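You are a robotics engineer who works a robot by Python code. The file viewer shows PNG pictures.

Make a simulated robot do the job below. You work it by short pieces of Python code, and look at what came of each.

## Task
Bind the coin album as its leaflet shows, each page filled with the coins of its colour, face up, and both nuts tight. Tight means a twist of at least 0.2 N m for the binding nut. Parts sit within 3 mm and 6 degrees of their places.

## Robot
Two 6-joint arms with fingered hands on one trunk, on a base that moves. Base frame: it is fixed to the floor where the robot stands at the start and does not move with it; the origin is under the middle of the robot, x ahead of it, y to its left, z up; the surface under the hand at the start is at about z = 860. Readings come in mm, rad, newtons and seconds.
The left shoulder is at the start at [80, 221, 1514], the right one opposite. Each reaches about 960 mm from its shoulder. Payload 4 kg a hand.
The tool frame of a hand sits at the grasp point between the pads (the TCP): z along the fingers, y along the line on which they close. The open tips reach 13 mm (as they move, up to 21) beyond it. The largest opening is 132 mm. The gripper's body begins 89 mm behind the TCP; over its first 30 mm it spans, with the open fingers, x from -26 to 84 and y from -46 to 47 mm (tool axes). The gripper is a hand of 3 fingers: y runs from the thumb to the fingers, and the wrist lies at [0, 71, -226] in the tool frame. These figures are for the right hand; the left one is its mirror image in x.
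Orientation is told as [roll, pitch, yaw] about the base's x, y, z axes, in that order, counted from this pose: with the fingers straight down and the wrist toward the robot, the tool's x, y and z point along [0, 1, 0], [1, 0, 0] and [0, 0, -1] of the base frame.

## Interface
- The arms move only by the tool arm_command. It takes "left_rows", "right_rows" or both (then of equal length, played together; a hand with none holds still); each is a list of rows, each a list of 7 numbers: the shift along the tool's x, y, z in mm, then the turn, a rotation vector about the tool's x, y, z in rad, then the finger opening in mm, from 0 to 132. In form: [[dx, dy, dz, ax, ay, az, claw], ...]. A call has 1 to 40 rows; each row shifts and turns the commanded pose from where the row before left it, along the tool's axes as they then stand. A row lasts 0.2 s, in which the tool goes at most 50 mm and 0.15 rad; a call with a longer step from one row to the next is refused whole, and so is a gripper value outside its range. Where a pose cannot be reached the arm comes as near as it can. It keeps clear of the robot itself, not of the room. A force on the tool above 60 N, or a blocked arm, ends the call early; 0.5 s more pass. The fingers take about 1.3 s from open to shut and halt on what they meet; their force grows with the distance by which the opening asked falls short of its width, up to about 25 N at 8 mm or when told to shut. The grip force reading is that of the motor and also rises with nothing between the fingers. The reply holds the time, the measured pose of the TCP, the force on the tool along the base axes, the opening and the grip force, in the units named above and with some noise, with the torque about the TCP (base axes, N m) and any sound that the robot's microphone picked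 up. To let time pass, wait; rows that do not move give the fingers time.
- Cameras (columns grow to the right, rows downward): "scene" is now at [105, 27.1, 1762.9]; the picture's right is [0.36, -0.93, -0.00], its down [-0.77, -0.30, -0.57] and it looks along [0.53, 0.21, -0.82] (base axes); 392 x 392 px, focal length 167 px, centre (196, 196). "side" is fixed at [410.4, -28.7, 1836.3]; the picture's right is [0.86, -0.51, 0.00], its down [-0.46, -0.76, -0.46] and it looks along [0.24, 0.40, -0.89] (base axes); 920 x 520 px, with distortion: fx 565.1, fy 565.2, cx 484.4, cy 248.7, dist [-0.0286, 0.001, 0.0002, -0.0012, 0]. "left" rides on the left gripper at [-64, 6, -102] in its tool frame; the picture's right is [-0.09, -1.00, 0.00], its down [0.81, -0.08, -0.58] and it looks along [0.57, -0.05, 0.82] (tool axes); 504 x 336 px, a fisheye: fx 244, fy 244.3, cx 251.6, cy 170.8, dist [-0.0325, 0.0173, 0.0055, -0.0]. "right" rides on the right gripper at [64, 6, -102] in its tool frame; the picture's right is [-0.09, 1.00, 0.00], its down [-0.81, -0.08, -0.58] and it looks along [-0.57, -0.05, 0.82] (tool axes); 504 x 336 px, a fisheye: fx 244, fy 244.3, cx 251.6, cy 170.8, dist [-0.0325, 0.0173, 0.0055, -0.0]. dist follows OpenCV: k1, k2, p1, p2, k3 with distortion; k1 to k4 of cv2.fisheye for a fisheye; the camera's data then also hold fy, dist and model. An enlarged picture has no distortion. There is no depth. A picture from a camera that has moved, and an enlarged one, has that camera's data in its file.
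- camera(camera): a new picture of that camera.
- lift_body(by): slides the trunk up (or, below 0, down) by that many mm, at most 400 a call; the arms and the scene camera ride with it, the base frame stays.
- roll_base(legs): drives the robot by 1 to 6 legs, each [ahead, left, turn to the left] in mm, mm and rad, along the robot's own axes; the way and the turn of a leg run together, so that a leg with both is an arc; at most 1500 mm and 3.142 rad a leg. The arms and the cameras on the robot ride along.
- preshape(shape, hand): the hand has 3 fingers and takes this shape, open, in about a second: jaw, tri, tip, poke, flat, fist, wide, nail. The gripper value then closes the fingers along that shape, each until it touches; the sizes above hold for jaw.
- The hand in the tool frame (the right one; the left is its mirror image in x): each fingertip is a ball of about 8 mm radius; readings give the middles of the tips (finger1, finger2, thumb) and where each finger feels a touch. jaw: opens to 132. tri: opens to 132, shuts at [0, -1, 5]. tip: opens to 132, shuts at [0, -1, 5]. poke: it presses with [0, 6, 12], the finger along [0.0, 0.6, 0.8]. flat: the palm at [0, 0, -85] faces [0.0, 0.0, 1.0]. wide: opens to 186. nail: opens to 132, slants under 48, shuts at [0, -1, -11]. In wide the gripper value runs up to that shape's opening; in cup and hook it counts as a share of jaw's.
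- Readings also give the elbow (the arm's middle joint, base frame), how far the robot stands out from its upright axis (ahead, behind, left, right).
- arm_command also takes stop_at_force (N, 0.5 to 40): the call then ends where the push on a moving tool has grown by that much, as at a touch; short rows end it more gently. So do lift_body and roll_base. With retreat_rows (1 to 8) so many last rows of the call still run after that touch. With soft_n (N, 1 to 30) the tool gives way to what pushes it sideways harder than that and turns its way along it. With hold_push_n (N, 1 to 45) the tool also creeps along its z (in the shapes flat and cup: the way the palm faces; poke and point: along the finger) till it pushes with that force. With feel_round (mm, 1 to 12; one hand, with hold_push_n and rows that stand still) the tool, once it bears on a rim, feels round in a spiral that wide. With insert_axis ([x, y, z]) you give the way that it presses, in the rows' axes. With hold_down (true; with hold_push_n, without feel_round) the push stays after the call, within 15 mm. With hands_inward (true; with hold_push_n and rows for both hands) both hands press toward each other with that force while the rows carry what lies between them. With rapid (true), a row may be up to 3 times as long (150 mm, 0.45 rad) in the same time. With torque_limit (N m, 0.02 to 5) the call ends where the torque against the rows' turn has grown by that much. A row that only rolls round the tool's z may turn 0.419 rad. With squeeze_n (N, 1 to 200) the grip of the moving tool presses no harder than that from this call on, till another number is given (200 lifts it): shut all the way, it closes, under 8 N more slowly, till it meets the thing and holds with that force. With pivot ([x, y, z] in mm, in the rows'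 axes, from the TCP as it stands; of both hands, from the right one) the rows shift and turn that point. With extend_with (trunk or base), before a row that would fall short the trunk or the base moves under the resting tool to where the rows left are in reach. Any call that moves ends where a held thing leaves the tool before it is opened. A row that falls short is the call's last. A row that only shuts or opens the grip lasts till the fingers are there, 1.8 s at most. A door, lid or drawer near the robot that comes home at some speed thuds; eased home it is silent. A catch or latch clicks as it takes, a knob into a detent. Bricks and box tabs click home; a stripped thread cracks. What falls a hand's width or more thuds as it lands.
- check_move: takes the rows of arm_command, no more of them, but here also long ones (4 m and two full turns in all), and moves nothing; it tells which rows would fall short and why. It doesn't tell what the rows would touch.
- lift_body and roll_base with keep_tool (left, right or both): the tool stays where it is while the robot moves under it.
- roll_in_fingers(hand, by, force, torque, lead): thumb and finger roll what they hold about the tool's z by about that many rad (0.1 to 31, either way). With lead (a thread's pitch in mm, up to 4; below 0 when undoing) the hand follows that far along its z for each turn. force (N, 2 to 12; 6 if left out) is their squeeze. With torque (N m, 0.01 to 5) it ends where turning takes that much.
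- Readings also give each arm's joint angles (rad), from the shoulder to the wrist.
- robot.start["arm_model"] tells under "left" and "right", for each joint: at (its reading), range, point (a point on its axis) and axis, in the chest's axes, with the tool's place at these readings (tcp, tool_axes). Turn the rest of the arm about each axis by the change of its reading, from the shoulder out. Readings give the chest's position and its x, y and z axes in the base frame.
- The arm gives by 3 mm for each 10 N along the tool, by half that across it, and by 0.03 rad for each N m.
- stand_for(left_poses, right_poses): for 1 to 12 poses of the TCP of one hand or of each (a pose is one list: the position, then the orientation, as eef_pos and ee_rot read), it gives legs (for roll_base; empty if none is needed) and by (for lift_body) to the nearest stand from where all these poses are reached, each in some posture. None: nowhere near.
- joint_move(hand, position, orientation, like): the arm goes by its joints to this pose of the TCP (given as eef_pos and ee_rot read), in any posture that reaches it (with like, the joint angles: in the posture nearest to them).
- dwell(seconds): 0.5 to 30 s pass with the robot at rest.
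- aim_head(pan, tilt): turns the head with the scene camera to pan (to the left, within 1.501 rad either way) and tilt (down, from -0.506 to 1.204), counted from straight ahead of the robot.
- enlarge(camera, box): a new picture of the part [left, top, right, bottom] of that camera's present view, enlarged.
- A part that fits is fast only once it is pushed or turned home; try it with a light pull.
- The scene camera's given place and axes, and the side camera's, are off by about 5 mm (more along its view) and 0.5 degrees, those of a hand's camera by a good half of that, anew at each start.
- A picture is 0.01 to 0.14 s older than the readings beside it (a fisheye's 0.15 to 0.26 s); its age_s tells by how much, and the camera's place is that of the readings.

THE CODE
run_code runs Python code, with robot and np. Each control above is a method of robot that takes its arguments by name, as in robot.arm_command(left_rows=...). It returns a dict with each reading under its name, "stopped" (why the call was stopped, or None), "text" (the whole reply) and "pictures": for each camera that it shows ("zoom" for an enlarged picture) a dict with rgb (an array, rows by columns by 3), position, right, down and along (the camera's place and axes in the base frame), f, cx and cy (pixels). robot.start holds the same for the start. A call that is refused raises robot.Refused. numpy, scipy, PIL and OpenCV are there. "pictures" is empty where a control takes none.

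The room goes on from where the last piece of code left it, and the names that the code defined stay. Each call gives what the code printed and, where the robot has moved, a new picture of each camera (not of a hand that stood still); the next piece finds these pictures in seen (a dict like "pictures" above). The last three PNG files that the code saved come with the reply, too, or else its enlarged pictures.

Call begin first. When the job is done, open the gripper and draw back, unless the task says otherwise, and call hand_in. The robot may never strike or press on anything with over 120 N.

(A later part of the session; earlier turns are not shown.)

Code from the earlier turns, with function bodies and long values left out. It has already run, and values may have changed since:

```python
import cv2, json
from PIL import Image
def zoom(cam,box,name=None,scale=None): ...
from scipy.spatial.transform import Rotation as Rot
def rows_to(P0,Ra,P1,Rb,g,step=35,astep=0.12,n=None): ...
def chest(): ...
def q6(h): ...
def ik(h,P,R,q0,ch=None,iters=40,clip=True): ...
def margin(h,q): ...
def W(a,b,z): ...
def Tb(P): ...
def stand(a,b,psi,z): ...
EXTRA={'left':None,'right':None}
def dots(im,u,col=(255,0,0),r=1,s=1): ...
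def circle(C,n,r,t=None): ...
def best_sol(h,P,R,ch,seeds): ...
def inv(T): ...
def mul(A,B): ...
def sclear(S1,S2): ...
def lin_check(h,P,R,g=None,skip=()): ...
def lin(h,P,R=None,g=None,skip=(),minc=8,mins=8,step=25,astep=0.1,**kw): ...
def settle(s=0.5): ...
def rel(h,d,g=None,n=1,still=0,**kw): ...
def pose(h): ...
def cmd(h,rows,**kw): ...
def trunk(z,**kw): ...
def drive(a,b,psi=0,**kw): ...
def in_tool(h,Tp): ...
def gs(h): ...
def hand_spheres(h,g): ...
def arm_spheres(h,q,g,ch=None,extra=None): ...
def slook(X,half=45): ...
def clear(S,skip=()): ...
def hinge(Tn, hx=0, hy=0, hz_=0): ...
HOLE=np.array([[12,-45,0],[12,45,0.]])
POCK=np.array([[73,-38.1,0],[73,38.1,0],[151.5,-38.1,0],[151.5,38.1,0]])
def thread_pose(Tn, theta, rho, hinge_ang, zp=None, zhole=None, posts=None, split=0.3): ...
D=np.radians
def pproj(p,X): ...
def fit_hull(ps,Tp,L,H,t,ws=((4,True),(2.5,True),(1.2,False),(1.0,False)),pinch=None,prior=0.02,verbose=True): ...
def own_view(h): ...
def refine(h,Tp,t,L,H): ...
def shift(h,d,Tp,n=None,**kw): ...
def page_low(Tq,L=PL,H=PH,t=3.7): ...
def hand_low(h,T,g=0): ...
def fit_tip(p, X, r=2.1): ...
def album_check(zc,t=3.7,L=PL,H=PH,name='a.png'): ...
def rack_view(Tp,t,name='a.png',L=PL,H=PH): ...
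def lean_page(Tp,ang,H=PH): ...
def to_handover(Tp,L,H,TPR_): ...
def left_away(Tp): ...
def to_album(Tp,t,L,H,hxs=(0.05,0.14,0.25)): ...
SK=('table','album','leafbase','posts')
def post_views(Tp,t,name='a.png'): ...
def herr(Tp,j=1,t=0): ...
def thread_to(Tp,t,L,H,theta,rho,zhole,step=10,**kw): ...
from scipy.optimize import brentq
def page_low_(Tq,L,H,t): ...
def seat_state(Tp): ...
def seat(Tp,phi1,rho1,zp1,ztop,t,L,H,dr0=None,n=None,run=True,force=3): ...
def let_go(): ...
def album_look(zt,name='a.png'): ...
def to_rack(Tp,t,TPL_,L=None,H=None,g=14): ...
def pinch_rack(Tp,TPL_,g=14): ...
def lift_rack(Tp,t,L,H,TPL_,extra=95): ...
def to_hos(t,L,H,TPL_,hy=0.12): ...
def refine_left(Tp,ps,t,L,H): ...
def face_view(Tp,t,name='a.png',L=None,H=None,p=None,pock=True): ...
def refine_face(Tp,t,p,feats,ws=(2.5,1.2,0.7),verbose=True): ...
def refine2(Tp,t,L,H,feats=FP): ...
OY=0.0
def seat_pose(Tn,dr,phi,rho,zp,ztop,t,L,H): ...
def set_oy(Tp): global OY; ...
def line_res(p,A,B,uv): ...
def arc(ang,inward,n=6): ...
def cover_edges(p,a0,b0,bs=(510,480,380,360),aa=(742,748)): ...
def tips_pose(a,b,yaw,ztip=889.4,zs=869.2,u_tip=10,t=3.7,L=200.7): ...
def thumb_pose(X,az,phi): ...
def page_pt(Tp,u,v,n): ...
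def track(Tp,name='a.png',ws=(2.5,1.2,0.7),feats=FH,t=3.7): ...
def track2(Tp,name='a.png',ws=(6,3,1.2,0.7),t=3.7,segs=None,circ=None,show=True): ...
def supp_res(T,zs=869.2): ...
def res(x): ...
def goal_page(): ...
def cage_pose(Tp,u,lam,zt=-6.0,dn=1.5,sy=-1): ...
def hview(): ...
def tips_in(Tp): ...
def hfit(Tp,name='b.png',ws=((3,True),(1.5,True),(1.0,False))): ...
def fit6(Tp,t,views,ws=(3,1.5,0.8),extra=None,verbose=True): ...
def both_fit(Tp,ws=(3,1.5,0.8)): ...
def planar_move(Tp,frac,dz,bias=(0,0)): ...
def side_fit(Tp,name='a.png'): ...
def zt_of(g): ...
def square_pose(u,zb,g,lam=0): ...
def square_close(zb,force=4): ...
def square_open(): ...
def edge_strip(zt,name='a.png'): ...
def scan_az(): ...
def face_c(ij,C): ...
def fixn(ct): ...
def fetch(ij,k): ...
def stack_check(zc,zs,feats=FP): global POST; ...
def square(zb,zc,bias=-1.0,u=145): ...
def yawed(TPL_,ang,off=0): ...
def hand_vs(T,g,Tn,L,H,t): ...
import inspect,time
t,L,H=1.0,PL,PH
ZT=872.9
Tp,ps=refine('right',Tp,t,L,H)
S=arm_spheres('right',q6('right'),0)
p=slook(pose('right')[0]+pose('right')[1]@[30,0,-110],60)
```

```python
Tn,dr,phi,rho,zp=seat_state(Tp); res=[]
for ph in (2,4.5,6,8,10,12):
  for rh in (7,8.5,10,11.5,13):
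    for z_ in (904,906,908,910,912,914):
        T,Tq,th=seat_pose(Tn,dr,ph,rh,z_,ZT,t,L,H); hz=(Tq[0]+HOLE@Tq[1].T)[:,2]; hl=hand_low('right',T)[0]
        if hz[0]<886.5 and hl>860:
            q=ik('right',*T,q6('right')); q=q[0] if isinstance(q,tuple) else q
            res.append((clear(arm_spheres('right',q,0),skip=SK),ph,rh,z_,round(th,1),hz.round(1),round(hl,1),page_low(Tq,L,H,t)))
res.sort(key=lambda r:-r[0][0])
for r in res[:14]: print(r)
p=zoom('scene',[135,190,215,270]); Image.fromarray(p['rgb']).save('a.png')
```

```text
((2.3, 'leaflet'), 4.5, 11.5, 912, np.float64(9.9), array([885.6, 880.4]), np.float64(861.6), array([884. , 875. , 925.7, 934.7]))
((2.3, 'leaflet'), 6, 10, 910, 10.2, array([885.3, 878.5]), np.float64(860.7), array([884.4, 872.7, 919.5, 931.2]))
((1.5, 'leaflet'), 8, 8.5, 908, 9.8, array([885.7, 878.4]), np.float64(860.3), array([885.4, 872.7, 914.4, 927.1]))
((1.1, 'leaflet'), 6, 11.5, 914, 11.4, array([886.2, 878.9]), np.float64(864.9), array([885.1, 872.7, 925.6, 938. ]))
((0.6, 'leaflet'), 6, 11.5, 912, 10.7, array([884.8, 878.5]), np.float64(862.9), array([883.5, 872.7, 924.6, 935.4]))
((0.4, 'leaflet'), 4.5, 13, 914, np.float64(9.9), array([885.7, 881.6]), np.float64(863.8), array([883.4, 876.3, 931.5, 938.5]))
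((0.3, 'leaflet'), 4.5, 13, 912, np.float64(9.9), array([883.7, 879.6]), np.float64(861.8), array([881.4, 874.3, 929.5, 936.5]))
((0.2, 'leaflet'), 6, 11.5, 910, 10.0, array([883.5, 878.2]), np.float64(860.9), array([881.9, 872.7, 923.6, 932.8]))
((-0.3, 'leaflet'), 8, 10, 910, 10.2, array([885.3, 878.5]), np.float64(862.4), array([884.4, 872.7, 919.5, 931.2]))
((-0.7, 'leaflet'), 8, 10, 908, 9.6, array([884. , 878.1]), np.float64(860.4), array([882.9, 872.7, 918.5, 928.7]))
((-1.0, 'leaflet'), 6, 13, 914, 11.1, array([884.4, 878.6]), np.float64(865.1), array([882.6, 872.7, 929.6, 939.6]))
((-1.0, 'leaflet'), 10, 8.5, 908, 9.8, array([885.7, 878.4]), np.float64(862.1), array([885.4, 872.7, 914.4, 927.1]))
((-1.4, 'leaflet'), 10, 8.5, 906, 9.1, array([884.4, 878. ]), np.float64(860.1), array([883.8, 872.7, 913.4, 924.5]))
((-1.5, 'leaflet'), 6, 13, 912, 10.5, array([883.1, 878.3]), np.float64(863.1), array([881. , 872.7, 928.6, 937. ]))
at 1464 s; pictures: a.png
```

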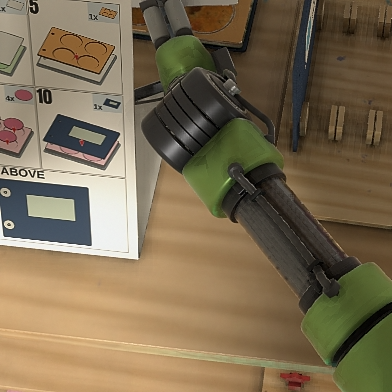

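```python
res=[]
for ph in (1,2,3,4,5):
  for rh in (10,11,12,13,14):
    for z_ in (910,911,912,913,914,915):
        T,Tq,th=seat_pose(Tn,dr,ph,rh,z_,ZT,t,L,H); hz=(Tq[0]+HOLE@Tq[1].T)[:,2]; hl=hand_low('right',T)[0]
        if hz[0]<887 and hl>860:
            q=ik('right',*T,q6('right')); q=q[0] if isinstance(q,tuple) else q
            res.append((clear(arm_spheres('right',q,0),skip=SK),ph,rh,z_,round(th,1),hz.round(1),round(hl,1),page_low(Tq,L,H,t)))
res.sort(key=lambda r:-r[0][0])
for r in res[:10]: print(r)
S=arm_spheres('right',q6('right'),0); 
for i,s in enumerate(S):
    c=clear(s[None],skip=SK)
    if c[0]<25: print(i,Tb(s[:3]).round(0),s[3],c)
p=zoom('scene',[150,200,186,236]); im=cv2.resize(p['rgb'],None,fx=2,fy=2,interpolation=cv2.INTER_CUBIC)
for s in S[42:44]:
    d=s[:3]-p['position']; dots(im,pproj(p,circle(s[:3],d/np.linalg.norm(d),s[3])[::2]),s=2)
Image.fromarray(im).save('a.png')
```

```text
((3.8, 'leaflet'), 5, 10, 911, np.float64(10.4), array([886.1, 879.1]), np.float64(860.8), array([885.3, 873.2, 920.3, 932.4]))
((3.3, 'leaflet'), 4, 11, 911, np.float64(9.4), array([885.8, 880.9]), np.float64(860.1), array([884.2, 875.7, 924.3, 932.7]))
((3.3, 'leaflet'), 4, 11, 912, np.float64(9.4), array([886.8, 881.9]), np.float64(861.1), array([885.2, 876.7, 925.3, 933.7]))
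((2.9, 'leaflet'), 3, 12, 912, np.float64(8.4), array([886.5, 883.7]), np.float64(860.4), array([884.1, 879.2, 929.2, 934. ]))
((2.5, 'leaflet'), 5, 11, 911, np.float64(10.4), array([884.8, 878.5]), np.float64(860.9), array([883.6, 872.8, 922.8, 933.6]))
((2.5, 'leaflet'), 5, 11, 912, np.float64(10.4), array([885.8, 879.5]), np.float64(861.9), array([884.6, 873.8, 923.8, 934.6]))
((2.5, 'leaflet'), 5, 11, 913, np.float64(10.4), array([886.8, 880.5]), np.float64(862.9), array([885.6, 874.8, 924.8, 935.6]))
((2.1, 'leaflet'), 4, 12, 913, np.float64(9.4), array([886.5, 882.3]), np.float64(862.2), array([884.4, 877.3, 928.7, 935.9]))
((2.0, 'leaflet'), 1, 14, 913, np.float64(6.4), array([886.9, 888.4]), np.float64(860.1), array([882.8, 885.2, 938.2, 935.7]))
((2.0, 'leaflet'), 4, 12, 911, np.float64(9.4), array([884.5, 880.3]), np.float64(860.2), array([882.4, 875.3, 926.7, 933.9]))
36 [572. 346. 989.] 34.0 (16.0, 'leaflet')
37 [623. 438. 925.] 19.0 (20.6, 'strut')
40 [ 538.  352. 1006.] 38.0 (4.6, 'leaflet')
at 1464 s; pictures: a.png
```

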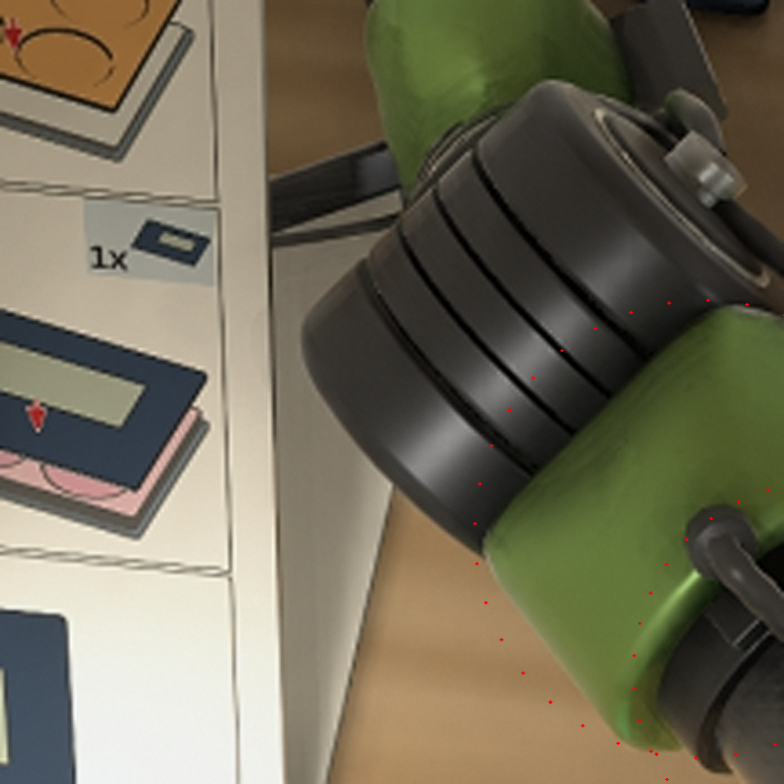

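```python
Tp=seat(Tp,5.5,8.3,915,ZT,t,L,H); Tp,ps=refine('right',Tp,t,L,H); print(herr(Tp,1,t),herr(Tp,0,t)); post_views(Tp,t)
```

```text
from phi 6.3 rho 6.8 zp 918.6 | theta 10.9 holes [891.8 882.8] corners [892.  876.6 919.3 934.8] hand 865.1 ((4.8, 'leaflet'), 253.0, 1.11)
w 0.0 g 24.5 tips [[11.7, 7.3, 4.4], [-12.1, 5.8, 3.5], [0.0, -5.5, 3.5]] touch [[11.7, 1.2, 3.5], [-10.5, -0.1, 3.3], [-0.6, -1.2, 4.0]] F [0.2, -0.1, 0.9]
Traceback (most recent call last):
  File "code221", line 1, in <module>
    Tp=seat(Tp,5.5,8.3,915,ZT,t,L,H); Tp,ps=refine('right',Tp,t,L,H); print(herr(Tp,1,t),herr(Tp,0,t)); post_views(Tp,t)
                                            ~~~~~~^^^^^^^^^^^^^^^^^^
  File "code99", line 40, in refine
    ps=[slook(Tp[0]+Tp[1]@[L/2,0,0],52),own_view(h)]
                                        ~~~~~~~~^^^
  File "code99", line 38, in own_view
    def own_view(h): return fix(hz(h,np.array([5,0,30.]),135),h)
                                ~~^^^^^^^^^^^^^^^^^^^^^^^^^^^
TypeError: 'numpy.ndarray' object is not callable
at 1466 s; pictures: scene, right, side, 1824_zoom.png
```

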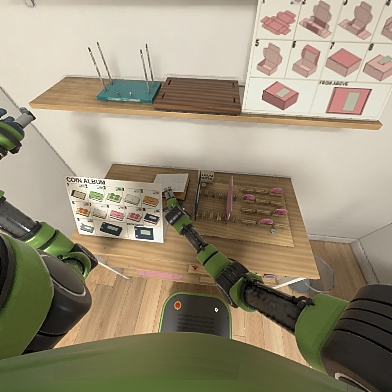

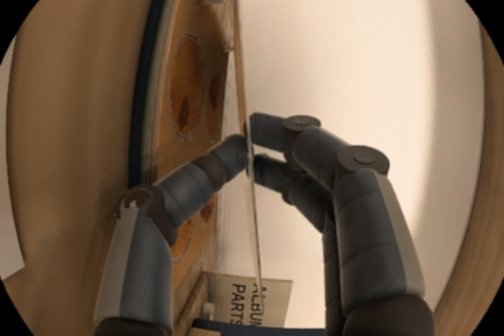

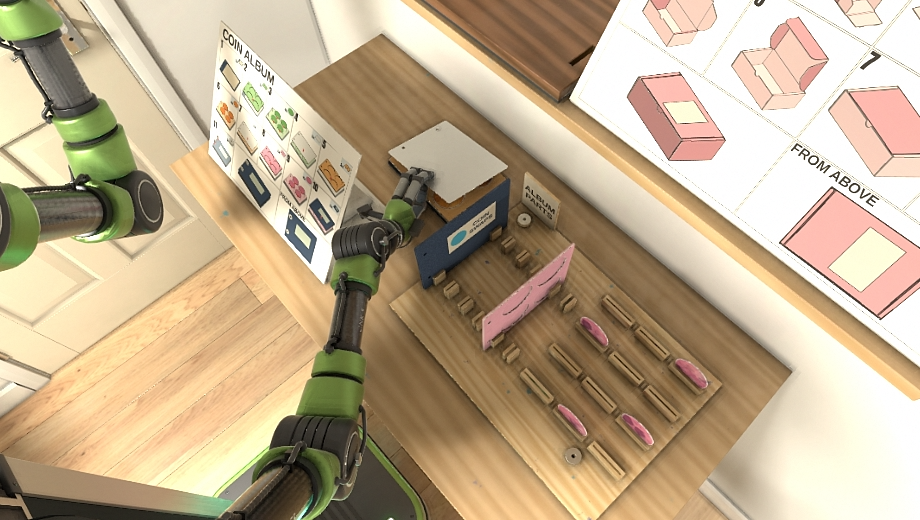

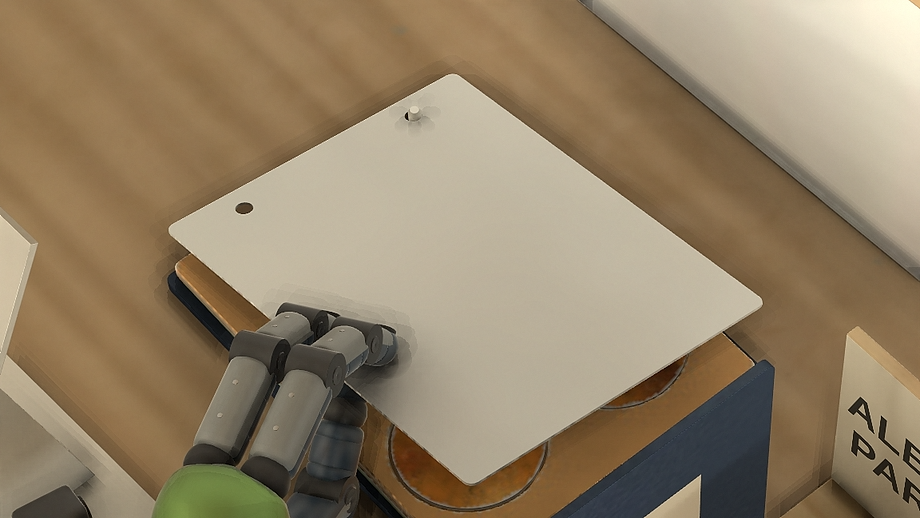

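```python
import linecache, ast
def all_defs():
    out={}
    for i in range(0,1200):
        ls=linecache.getlines('code%d'%i)
        if not ls: continue
        src=''.join(ls)
        try: tr=ast.parse(src)
        except Exception: continue
        for n_ in tr.body:
            if isinstance(n_,ast.FunctionDef): out[n_.name]=(i,ast.get_source_segment(src,n_))
    return out
DEFS=all_defs(); bad_=[k for k in DEFS if not callable(globals().get(k))]; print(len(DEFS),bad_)
exec(DEFS['hz'][1]); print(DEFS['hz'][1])
Tp,ps=refine('right',Tp,t,L,H); print(herr(Tp,1,t),herr(Tp,0,t)); post_views(Tp,t)
```

```text
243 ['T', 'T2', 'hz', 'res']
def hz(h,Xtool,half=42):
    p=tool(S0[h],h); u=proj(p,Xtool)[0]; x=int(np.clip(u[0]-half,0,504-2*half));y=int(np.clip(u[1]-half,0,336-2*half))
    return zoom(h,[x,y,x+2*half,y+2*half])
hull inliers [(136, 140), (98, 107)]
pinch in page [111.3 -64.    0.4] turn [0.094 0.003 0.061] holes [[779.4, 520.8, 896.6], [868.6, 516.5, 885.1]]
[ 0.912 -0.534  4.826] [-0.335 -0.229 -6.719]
at 1466 s; pictures: a.png
```

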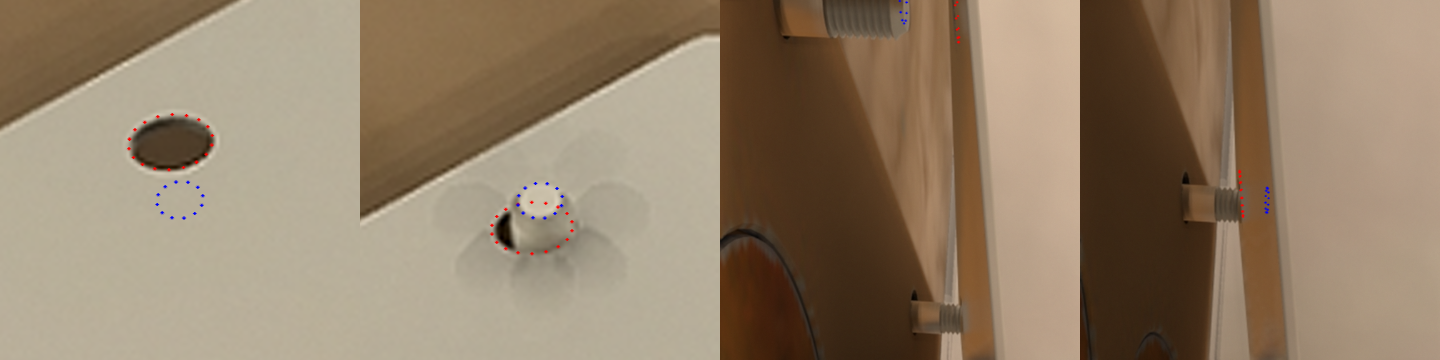

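```python
print(seat_state(Tp)[1:]); Tw,Tq_,th_=seat_pose(Tn,dr,5.5,8.3,915,ZT,t,L,H); P_,R_=pose('right'); print(Tb(Tw[0]),Tb(P_),Rot.from_matrix(R_.T@Tw[1]).as_rotvec()); print(Tb(Tq_[0]+HOLE@Tq_[1].T)); print(Rot.from_matrix(in_tool('right',Tp)[1]@inv(mul(inv(Tw),Tq_))[1]).as_rotvec(), in_tool('right',Tp)[0], mul(inv(Tw),Tq_)[0])
```

```text
(0.09435062659144804, np.float64(5.390120535442552), np.float64(4.644734818772513), np.float64(914.8329062342058))
[754.193 421.826 915.548] [754.386 422.027 915.221] [ 0.001 -0.002 -0.   ]
[[779.676 520.466 891.827]
 [869.11  515.915 882.835]]
[-0.     0.     0.061] [ 69.347  -6.031 111.807] [ 69.568 -10.381 112.505]
at 1466 s; pictures: none, as the robot has not moved
```

```python
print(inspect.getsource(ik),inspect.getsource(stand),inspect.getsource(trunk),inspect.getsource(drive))
RZ=0.061
def seat_pose(Tn,dr,phi,rho,zp,ztop,t,L,H):
    f=lambda th: page_low_(thread_pose(Tn,D(th),D(rho),0,zp=zp)[1],L,H,t)[1]-ztop
    th=phi+np.degrees(dr)
    if f(th)<0: th=brentq(f,0.5,th)
    Tq=thread_pose(Tn,D(th),D(rho),0,zp=zp)[1]; T=mul(Tq,inv(hinge(Tn,D(th-phi),0,RZ)))
    return (T[0]-T[1][:,1]*OY,T[1]),Tq,th
Tn,dr,*_=seat_state(Tp); cp,cR=chest(); print(cp,Tb(cp))
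for args in((5,10,911),(15.5,7.5,902),(15.5,4,902),(20,4,898)):
    T,Tq,th=seat_pose(Tn,dr,*args,ZT,t,L,H); print(args,(Tq[0]+HOLE@Tq[1].T)[:,2].round(1),hand_low('right',T))
    for db in (0,-60,60):
      o_=[]
      for dz in(-200,-150,-100,-50,0,50):
        ch=(cp+W(0,db,dz),cR); q=best_sol('right',*T,ch,[q6('right')])
        o_.append(None if q is None else (clear(arm_spheres('right',q,0,ch),skip=SK)[0],round(margin('right',q),2)))
      print('  ',db,o_)
```

```text
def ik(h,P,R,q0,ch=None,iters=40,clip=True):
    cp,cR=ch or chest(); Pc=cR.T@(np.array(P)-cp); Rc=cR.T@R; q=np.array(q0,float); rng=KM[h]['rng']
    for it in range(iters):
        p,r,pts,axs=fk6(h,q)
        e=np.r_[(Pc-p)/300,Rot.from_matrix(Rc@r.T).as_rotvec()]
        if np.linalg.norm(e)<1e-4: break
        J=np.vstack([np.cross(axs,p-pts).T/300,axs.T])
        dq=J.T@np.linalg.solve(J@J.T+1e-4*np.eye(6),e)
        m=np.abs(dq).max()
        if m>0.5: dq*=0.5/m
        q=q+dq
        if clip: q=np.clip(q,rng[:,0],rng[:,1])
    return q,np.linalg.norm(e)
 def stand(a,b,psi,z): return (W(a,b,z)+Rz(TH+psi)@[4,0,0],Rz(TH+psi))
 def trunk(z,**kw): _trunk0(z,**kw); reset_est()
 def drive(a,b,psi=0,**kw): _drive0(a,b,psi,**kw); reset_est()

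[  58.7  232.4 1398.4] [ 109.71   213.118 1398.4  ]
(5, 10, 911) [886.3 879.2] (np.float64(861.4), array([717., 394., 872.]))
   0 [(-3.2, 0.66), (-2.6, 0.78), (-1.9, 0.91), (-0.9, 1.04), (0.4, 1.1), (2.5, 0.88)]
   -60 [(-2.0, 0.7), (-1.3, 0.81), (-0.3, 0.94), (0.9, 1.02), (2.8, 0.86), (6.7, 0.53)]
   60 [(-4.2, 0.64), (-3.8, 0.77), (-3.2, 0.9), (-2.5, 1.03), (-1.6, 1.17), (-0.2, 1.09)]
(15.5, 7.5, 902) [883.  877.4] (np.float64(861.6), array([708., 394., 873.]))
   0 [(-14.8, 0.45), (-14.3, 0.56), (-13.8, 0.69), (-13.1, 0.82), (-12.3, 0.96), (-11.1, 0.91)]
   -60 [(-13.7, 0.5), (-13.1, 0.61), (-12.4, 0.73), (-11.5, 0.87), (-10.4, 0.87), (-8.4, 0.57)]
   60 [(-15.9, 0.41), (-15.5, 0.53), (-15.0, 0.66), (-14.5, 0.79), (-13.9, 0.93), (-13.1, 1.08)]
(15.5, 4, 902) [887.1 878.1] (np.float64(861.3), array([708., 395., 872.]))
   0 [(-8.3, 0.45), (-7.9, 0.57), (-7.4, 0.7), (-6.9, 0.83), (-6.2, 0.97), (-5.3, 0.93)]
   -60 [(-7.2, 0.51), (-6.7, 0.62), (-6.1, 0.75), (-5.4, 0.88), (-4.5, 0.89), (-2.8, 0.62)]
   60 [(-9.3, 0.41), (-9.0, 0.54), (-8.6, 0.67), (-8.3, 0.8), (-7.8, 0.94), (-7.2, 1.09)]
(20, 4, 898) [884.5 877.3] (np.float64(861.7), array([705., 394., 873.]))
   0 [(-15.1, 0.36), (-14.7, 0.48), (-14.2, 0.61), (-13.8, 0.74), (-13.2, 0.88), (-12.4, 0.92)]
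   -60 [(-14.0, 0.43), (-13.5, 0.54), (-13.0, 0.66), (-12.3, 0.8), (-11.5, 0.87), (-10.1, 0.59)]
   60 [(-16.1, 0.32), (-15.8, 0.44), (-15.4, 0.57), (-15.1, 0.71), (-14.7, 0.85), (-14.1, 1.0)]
at 1466 s; pictures: none, as the robot has not moved
```

```python
np.set_printoptions(linewidth=200)
print(hand_spheres('right',0).round(0).tolist()); print(hand_spheres('right',10).round(0).tolist()); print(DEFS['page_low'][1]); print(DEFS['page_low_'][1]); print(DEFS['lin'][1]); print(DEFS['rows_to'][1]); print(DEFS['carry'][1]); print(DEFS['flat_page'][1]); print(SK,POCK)
```

```text
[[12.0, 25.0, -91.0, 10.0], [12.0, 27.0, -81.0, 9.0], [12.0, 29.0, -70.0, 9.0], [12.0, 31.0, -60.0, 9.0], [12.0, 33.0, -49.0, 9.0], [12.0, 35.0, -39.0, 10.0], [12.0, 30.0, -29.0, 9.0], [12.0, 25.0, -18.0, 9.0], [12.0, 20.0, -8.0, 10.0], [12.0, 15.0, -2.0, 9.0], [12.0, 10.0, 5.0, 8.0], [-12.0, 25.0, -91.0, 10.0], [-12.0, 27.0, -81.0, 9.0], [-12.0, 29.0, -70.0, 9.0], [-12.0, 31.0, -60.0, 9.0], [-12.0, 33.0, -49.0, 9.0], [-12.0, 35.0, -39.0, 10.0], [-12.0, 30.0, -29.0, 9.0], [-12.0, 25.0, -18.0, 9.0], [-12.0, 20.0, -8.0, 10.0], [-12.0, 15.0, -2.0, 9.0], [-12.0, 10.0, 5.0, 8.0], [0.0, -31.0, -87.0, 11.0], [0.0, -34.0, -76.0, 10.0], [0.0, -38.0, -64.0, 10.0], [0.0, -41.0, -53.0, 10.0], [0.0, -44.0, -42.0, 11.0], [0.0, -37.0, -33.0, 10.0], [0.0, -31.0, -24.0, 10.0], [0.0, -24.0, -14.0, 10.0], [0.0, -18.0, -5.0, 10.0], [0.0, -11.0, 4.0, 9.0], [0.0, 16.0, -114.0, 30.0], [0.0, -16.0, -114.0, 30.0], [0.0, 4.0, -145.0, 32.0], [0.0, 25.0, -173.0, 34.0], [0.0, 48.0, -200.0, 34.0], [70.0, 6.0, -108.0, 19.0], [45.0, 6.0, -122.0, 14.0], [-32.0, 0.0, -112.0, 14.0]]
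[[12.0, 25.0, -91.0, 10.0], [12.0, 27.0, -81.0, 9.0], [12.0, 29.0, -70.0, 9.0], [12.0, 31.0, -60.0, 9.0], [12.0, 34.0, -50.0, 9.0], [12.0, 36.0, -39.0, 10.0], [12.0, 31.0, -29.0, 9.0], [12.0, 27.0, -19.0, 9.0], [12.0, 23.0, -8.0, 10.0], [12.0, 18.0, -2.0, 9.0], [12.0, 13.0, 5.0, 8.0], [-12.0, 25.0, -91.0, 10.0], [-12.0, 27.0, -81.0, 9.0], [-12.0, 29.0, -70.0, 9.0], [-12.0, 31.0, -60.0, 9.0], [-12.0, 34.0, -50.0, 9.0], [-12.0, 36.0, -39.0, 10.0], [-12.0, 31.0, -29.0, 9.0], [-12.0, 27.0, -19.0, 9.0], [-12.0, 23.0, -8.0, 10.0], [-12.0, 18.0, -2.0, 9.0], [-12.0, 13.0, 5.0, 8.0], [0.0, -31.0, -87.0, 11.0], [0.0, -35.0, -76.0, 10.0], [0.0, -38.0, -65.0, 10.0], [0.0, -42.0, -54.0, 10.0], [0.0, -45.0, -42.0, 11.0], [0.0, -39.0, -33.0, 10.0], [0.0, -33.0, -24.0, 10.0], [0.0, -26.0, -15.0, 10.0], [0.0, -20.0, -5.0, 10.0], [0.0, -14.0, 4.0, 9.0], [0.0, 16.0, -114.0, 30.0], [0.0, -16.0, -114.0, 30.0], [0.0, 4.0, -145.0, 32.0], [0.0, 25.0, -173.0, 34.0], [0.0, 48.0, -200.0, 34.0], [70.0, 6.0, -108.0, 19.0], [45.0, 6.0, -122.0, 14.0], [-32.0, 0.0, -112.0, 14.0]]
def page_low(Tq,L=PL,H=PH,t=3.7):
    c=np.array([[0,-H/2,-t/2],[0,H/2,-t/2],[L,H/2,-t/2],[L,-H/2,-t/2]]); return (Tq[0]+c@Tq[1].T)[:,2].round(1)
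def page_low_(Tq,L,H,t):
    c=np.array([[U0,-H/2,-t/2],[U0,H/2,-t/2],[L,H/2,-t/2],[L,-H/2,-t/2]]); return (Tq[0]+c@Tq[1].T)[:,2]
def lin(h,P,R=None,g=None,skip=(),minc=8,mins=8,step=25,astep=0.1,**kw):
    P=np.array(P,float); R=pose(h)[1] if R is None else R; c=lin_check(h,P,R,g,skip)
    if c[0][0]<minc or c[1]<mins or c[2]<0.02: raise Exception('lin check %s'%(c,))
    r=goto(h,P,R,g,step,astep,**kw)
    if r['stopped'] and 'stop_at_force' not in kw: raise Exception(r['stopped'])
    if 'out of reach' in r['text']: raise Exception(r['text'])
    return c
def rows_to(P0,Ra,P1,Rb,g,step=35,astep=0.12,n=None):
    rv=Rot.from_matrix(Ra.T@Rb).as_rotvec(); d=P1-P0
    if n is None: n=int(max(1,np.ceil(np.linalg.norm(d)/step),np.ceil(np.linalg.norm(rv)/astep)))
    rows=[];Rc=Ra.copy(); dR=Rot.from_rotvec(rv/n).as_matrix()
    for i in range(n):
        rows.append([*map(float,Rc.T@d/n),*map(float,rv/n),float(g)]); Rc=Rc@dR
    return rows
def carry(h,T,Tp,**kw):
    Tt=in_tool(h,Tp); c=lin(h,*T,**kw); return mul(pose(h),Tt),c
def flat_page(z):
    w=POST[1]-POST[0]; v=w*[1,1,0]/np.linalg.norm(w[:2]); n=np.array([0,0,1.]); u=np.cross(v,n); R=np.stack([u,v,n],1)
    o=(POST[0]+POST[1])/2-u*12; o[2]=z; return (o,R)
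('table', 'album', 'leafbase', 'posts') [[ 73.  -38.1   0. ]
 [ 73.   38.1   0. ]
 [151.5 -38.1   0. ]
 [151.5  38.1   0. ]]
at 1466 s; pictures: none, as the robot has not moved
```

```python
SPLIT=0.0
def seat_pose(Tn,dr,phi,rho,zp,ztop,t,L,H):
    tp_=lambda th: thread_pose(Tn,D(th),D(rho),0,zp=zp,split=SPLIT)[1]
    f=lambda th: page_low_(tp_(th),L,H,t)[1:3].min()-ztop
    th=phi+np.degrees(dr)
    if f(th)<0: th=brentq(f,0.5,th)
    Tq=tp_(th); T=mul(Tq,inv(hinge(Tn,D(th-phi),0,RZ)))
    return (T[0]-T[1][:,1]*OY,T[1]),Tq,th
for args in((7,-2,912),(8,-5,910),(12,-5,905),(15.5,-4.8,902),(17.5,-4.5,900),(19.5,-4.2,898)):
    print(args); seat(Tp,*args,ZT,t,L,H,run=False)
    T,Tq,th=seat_pose(Tn,dr,*args,ZT,t,L,H); print('   ',clear(np.c_[T[0]+hand_spheres('right',0)[:,:3]@T[1].T,hand_spheres('right',0)[:,3]][22:],skip=('table','leafbase','posts','leaflet')),herr(Tq,0,t).round(1))
```

```text
(7, -2, 912)
from phi 5.4 rho 4.6 zp 914.8 | theta 12.4 holes [901.1 882.6] corners [906.5 874.6 888.6 920.5] hand 863.0 ((8.7, 'leaflet'), 257.9, 1.12)
    (0.8, 'album') [ -2.3   0.2 -11.3]
(8, -5, 910)
from phi 5.4 rho 4.6 zp 914.8 | theta 12.9 holes [902.7 881.4] corners [909.5 872.9 878.5 915.2] hand 861.9 ((9.5, 'leaflet'), 259.0, 1.13)
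    (-0.5, 'album') [ -2.9   0.2 -12.8]
(12, -5, 905)
from phi 5.4 rho 4.6 zp 914.8 | theta 11.2 holes [899.5 880.4] corners [905.7 872.9 875.8 908.6] hand 860.6 ((7.1, 'leaflet'), 256.7, 1.08)
    (-2.0, 'album') [-2.4  0.1 -9.6]
(15.5, -4.8, 902)
from phi 5.4 rho 4.6 zp 914.8 | theta 10.2 holes [897.4 879.8] corners [903.1 872.9 874.7 904.9] hand 860.9 ((5.9, 'leaflet'), 255.5, 1.01)
    (-1.5, 'album') [-2.1  0.1 -7.5]
(17.5, -4.5, 900)
from phi 5.4 rho 4.6 zp 914.8 | theta 9.5 holes [895.7 879.4] corners [901.1 872.9 874.5 902.6] hand 860.9 ((5.1, 'leaflet'), 255.2, 0.97)
    (-1.6, 'album') [-1.9  0.1 -5.8]
(19.5, -4.2, 898)
from phi 5.4 rho 4.6 zp 914.8 | theta 8.8 holes [894.1 878.9] corners [899.  872.9 874.2 900.4] hand 860.9 ((3.0, 'leaflet'), 254.9, 0.93)
    (-2.7, 'album') [-1.7  0.1 -4.2]
at 1466 s; pictures: none, as the robot has not moved
```

```python
Tp=seat(Tp,7.5,-3,911.5,ZT,t,L,H,n=12); Tp,ps=refine('right',Tp,t,L,H); print(herr(Tp,1,t),herr(Tp,0,t),page_low(Tp,L,H,t)); post_views(Tp,t)
```

```text
from phi 5.4 rho 4.6 zp 914.8 | theta 12.9 holes [901.5 881.6] corners [907.5 873.2 884.9 919.2] hand 862.9 ((9.0, 'leaflet'), 258.3, 1.12)
w 0.0 g 25.7 tips [[11.7, 7.3, 4.4], [-12.1, 5.8, 3.5], [0.0, -5.5, 3.5]] touch [[12.2, 1.2, 4.8], [-10.1, 0.2, 3.9], [0.0, -1.5, 4.0]] F [0.3, 0.0, -0.3]
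hull inliers [(137, 139), (86, 99)]
pinch in page [112.3 -64.2   0.3] turn [0.089 0.003 0.063] holes [[781.1, 521.2, 901.0], [868.8, 516.8, 881.4]]
[ 0.706 -0.917  8.528] [ -1.964  -0.677 -11.079] [906.9 873.1 884.1 917.9]
at 1469 s; pictures: scene, right, side, a.png
```

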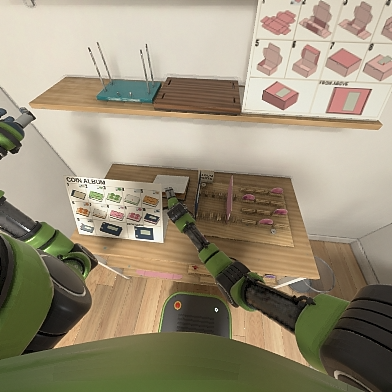

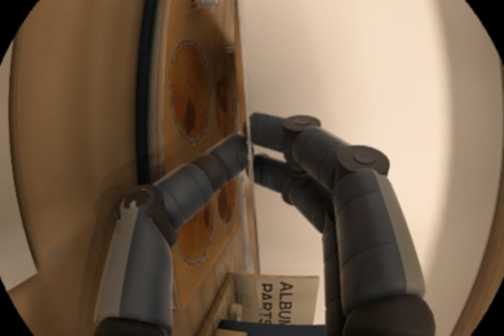

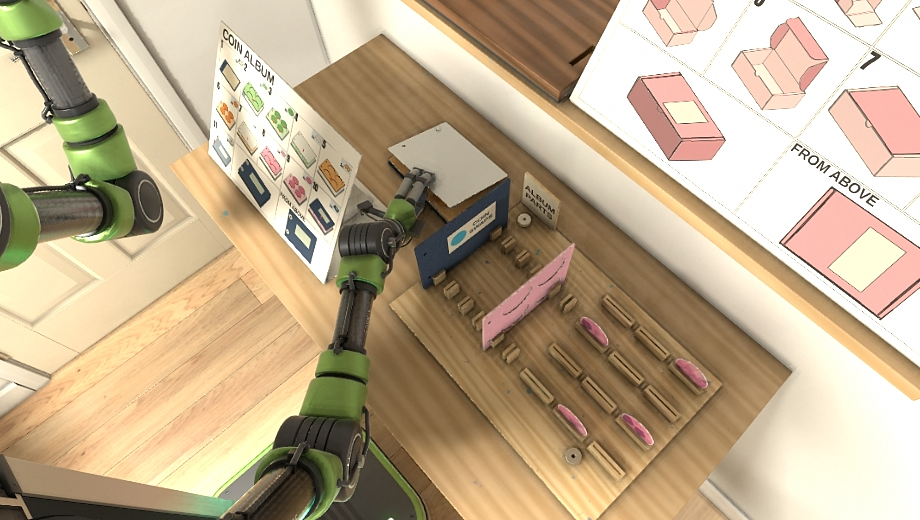

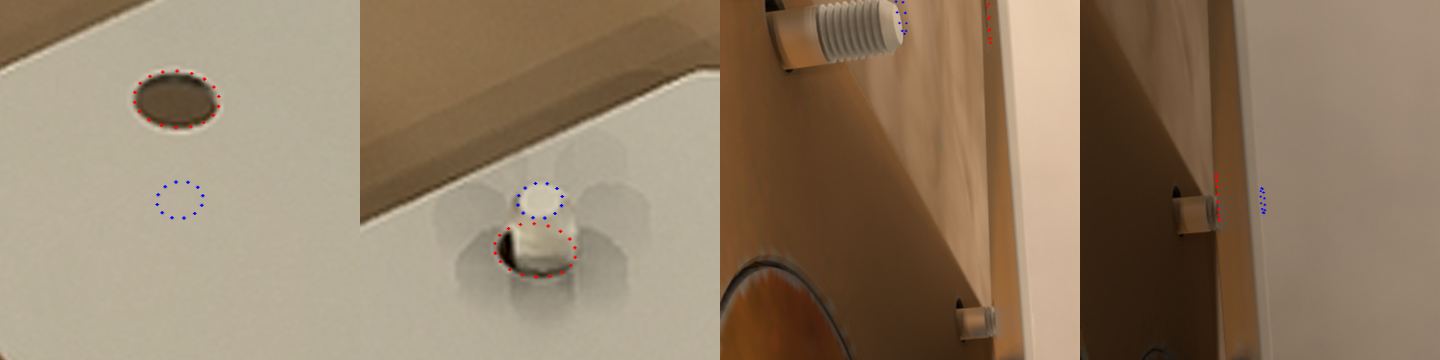

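```python
Tp=seat(Tp,17.0,-4.5,900.5,ZT,t,L,H,n=14); Tp,ps=refine('right',Tp,t,L,H); print(herr(Tp,1,t),herr(Tp,0,t),page_low(Tp,L,H,t)); post_views(Tp,t)
p=zoom('scene',[150,200,186,236]); Image.fromarray(p['rgb']).save('b.png')
```

```text
from phi 7.5 rho -3.1 zp 910.7 | theta 9.6 holes [896.  879.5] corners [901.3 872.9 874.9 903.3] hand 860.9 ((8.0, 'leaflet'), 263.9, 0.98)
w 0.0 g 25.1 tips [[12.6, 3.3, 2.8], [-11.9, 1.8, 2.6], [0.9, -3.0, 2.9]] touch [[14.0, 2.2, 7.9], [-11.1, -0.1, 7.9], [-0.5, -1.1, 2.2]] F [1.2, 1.4, 0.9]
hull inliers [(104, 134), (101, 121)]
pinch in page [111.7 -63.8   0.2] turn [-0.128 -0.004  0.067] holes [[779.9, 518.7, 897.1], [868.2, 514.7, 880.4]]
[1.268 1.152 9.534] [-0.794  1.823 -7.228] [902.7 873.8 874.2 903. ]
at 1473 s; pictures: scene, right, side, a.png, b.png
```

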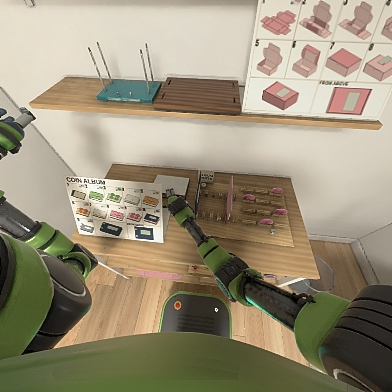

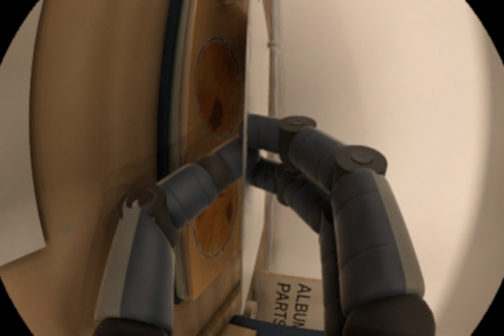

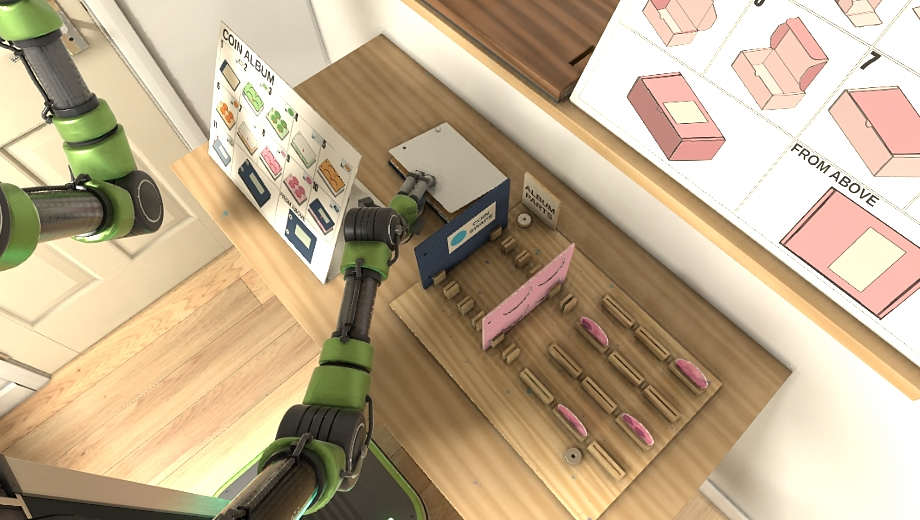

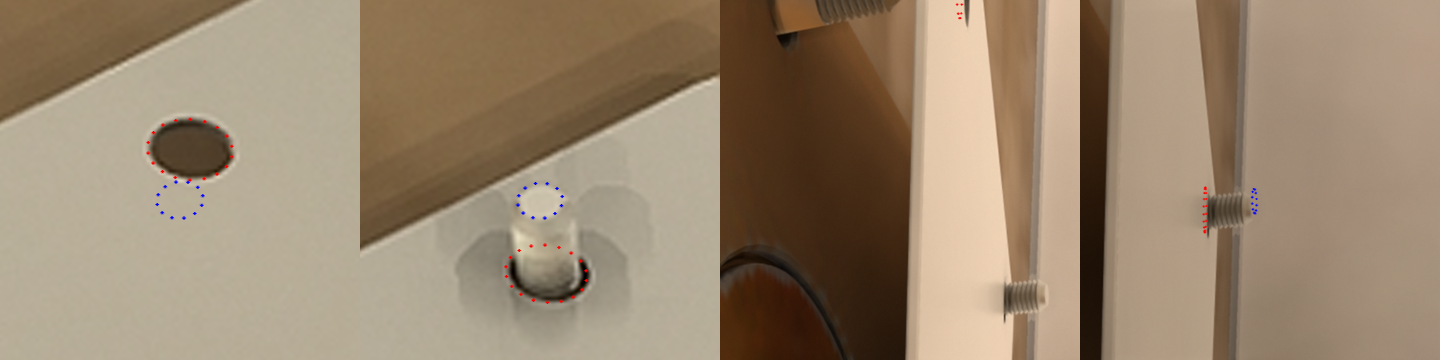

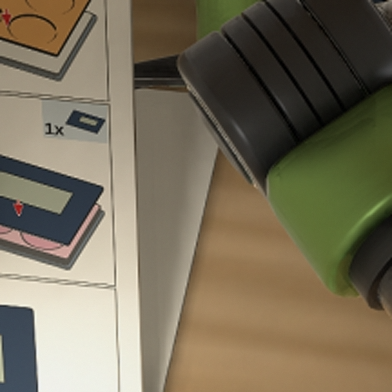

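```python
EXTRA['right']=None
rel('right',[0,0,1.2],g=5); cmd('right',[[0,0,0,0,0,0,g] for g in (8,10,10)]); settle(); gs('right')
print(hand_low('right',pose('right'),10))
for g_ in (30,45,60,80): print(g_,hand_spheres('right',g_)[22:32].round(0).tolist())
def free_fit(Tp,t,L,H,h='right',z0=None):
    ps=[slook(Tp[0]+Tp[1]@[L/2,0,0],52),own_view(h)]
    T,n=fit_hull(ps,Tp,L,H,t); return T,ps
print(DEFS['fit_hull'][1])
post_views(Tp,t)
```

```text
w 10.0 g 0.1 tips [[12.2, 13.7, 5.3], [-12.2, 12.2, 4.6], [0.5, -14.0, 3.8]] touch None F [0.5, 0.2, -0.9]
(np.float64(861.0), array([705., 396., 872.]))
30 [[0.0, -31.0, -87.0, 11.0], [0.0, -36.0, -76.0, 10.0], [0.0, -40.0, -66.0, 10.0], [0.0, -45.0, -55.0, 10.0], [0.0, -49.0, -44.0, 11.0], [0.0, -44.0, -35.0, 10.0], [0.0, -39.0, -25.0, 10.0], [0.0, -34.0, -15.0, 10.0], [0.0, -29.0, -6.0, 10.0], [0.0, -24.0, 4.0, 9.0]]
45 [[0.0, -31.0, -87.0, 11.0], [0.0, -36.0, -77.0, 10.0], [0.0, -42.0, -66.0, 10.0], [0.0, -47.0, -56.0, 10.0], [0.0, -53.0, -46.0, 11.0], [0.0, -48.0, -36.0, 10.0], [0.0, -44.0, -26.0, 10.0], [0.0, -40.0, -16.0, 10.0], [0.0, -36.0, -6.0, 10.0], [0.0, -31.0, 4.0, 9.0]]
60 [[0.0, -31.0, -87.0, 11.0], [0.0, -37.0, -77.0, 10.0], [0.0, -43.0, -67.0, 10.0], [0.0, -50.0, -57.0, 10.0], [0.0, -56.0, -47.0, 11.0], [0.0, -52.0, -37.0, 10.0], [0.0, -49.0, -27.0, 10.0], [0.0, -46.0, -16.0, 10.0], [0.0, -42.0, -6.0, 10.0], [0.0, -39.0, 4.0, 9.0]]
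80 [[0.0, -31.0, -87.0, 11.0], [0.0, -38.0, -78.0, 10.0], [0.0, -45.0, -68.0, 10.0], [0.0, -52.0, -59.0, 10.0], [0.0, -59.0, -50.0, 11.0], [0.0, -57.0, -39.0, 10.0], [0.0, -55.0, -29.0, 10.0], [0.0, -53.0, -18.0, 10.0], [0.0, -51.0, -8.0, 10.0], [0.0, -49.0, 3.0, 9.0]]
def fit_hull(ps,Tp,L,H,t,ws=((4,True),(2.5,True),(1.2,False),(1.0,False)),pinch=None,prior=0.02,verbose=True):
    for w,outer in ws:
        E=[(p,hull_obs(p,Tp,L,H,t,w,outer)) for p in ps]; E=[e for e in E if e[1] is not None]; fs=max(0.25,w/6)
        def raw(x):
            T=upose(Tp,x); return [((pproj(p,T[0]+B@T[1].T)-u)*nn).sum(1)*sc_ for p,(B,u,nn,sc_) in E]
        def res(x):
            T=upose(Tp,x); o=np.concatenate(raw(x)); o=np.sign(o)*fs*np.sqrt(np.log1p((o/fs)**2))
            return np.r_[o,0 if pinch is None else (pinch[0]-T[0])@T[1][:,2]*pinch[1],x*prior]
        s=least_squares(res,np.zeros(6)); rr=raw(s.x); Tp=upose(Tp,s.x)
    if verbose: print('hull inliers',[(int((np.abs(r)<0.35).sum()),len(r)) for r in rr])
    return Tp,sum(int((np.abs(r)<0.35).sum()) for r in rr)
at 1475 s; pictures: scene, right, side, a.png
```

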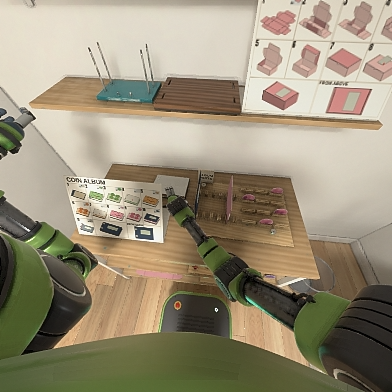

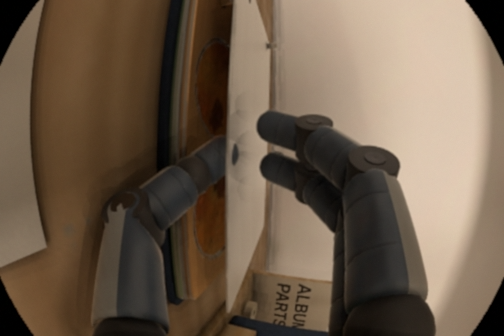

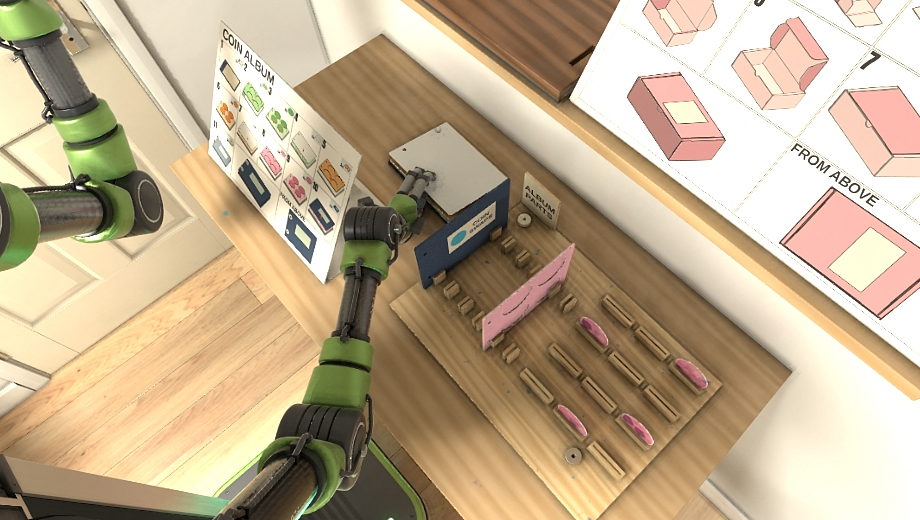

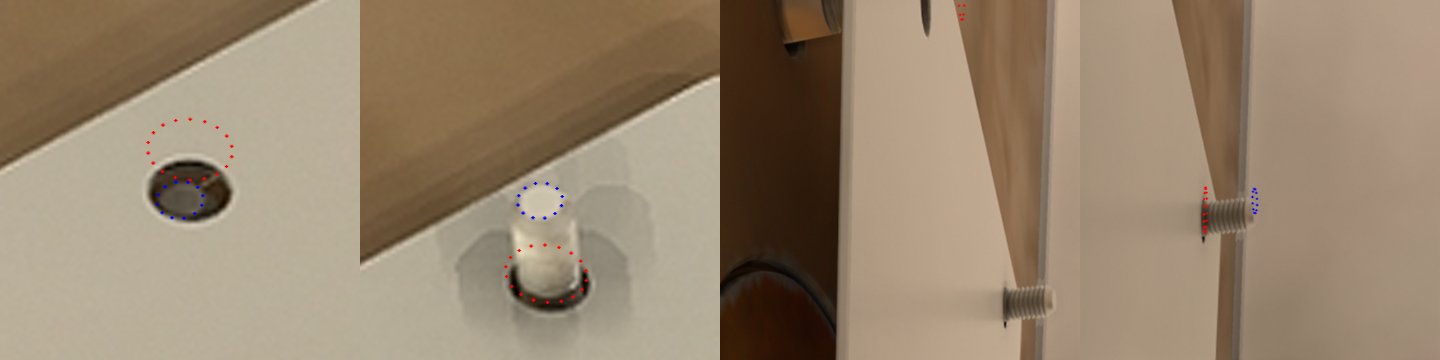

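```python
def thumb_down(g0,g1,zball,backoff=1.5,n=10,run=True):
    P,R=pose('right'); zh=R[:,2]*[1,1,0]; zh/=np.linalg.norm(zh)
    ball=lambda g: np.array([0,-(8.6+g/2),4.0])
    b0=P+R@ball(g0); b1=b0-zh*backoff; b1[2]=zball; rows=[]; A=P; lows=[]
    for s in np.linspace(0,1,n+1)[1:]:
        g=g0+(g1-g0)*s; B=b0+(b1-b0)*s-R@ball(g); rows+=rows_to(A,R,B,R,g,n=1); A=B; lows.append(hand_low('right',(B,R),g)[0])
    Hs=hand_spheres('right',g1)[26:32]; X=Tb(A+Hs[:,:3]@R.T)
    print('ball',Tb(b0).round(1),Tb(b1).round(1),'low',min(lows),'thumb link',np.c_[X[:,0],X[:,2]-Hs[:,3]].round(1).tolist(),lin_check('right',A,R,g1,skip=SK))
    if run:
        assert min(lows)>859.9
        r=cmd('right',rows,stop_at_force=2); settle(); gs('right')
thumb_down(10,46,ZT+10.8,run=False)
```

```text
ball [753.5 418.7 888.6] [752.2 418.1 883.7] low 861.5 thumb link [[703.7, 867.0], [713.3, 869.0], [723.0, 870.1], [732.7, 871.2], [742.4, 872.3], [752.1, 874.3]] ((7.3, 'leaflet'), 266.7, 0.94)
at 1475 s; pictures: none, as the robot has not moved
```

```python
thumb_down(10,58,ZT+11.0,backoff=2.0,n=16); post_views(Tp,t)
```

```text
ball [753.5 418.7 888.6] [751.7 417.8 883.9] low 861.6 thumb link [[703.2, 870.8], [712.9, 872.1], [722.6, 872.5], [732.3, 872.8], [741.9, 873.2], [751.6, 874.5]] ((7.0, 'leaflet'), 266.6, 0.92)
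w 57.4 g 0.1 tips [[11.6, 36.8, 4.8], [-12.0, 36.9, 5.5], [-0.3, -38.1, 4.0]] touch None F [0.2, -0.5, 0.4]
at 1479 s; pictures: scene, right, side, a.png
```

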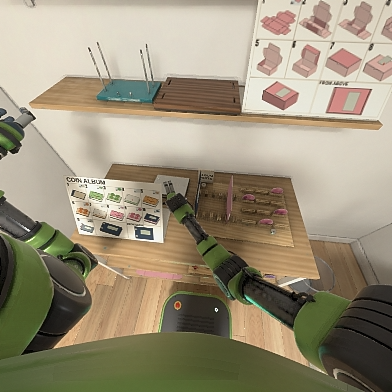

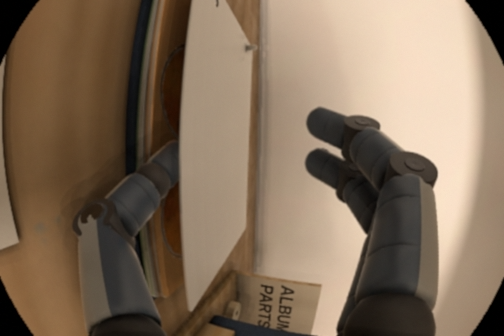

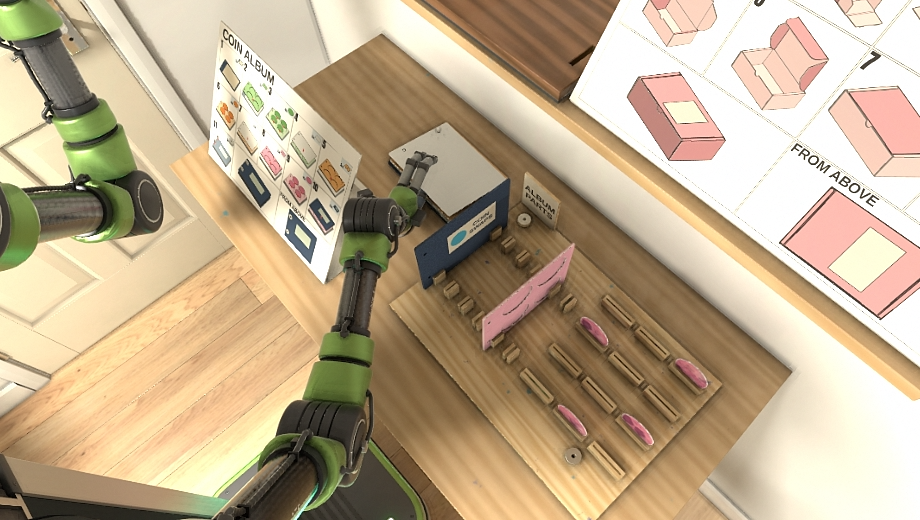

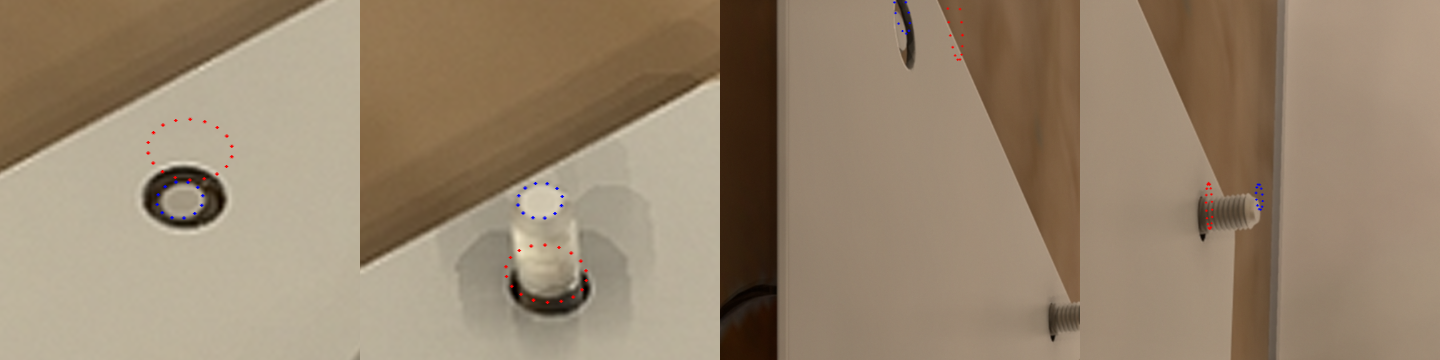

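```python
def slide_out(g=58,d=36):
    P,R=pose('right'); zh=R[:,2]*[1,1,0]; zh/=np.linalg.norm(zh)
    print(lin('right',P-zh*d,R,g,skip=SK,minc=3,step=1.5,stop_at_force=3)); settle(); gs('right')
    Image.fromarray(own_view('right')['rgb']).save('b.png')
slide_out(); post_views(Tp,t)
```

```text
((17.6, 'leaflet'), 256.2, 0.87)
w 57.4 g 0.0 tips [[11.6, 36.8, 4.8], [-12.0, 36.9, 5.5], [-0.3, -38.1, 4.0]] touch None F [-0.7, 0.0, -0.5]
at 1485 s; pictures: scene, right, side, b.png, a.png
```

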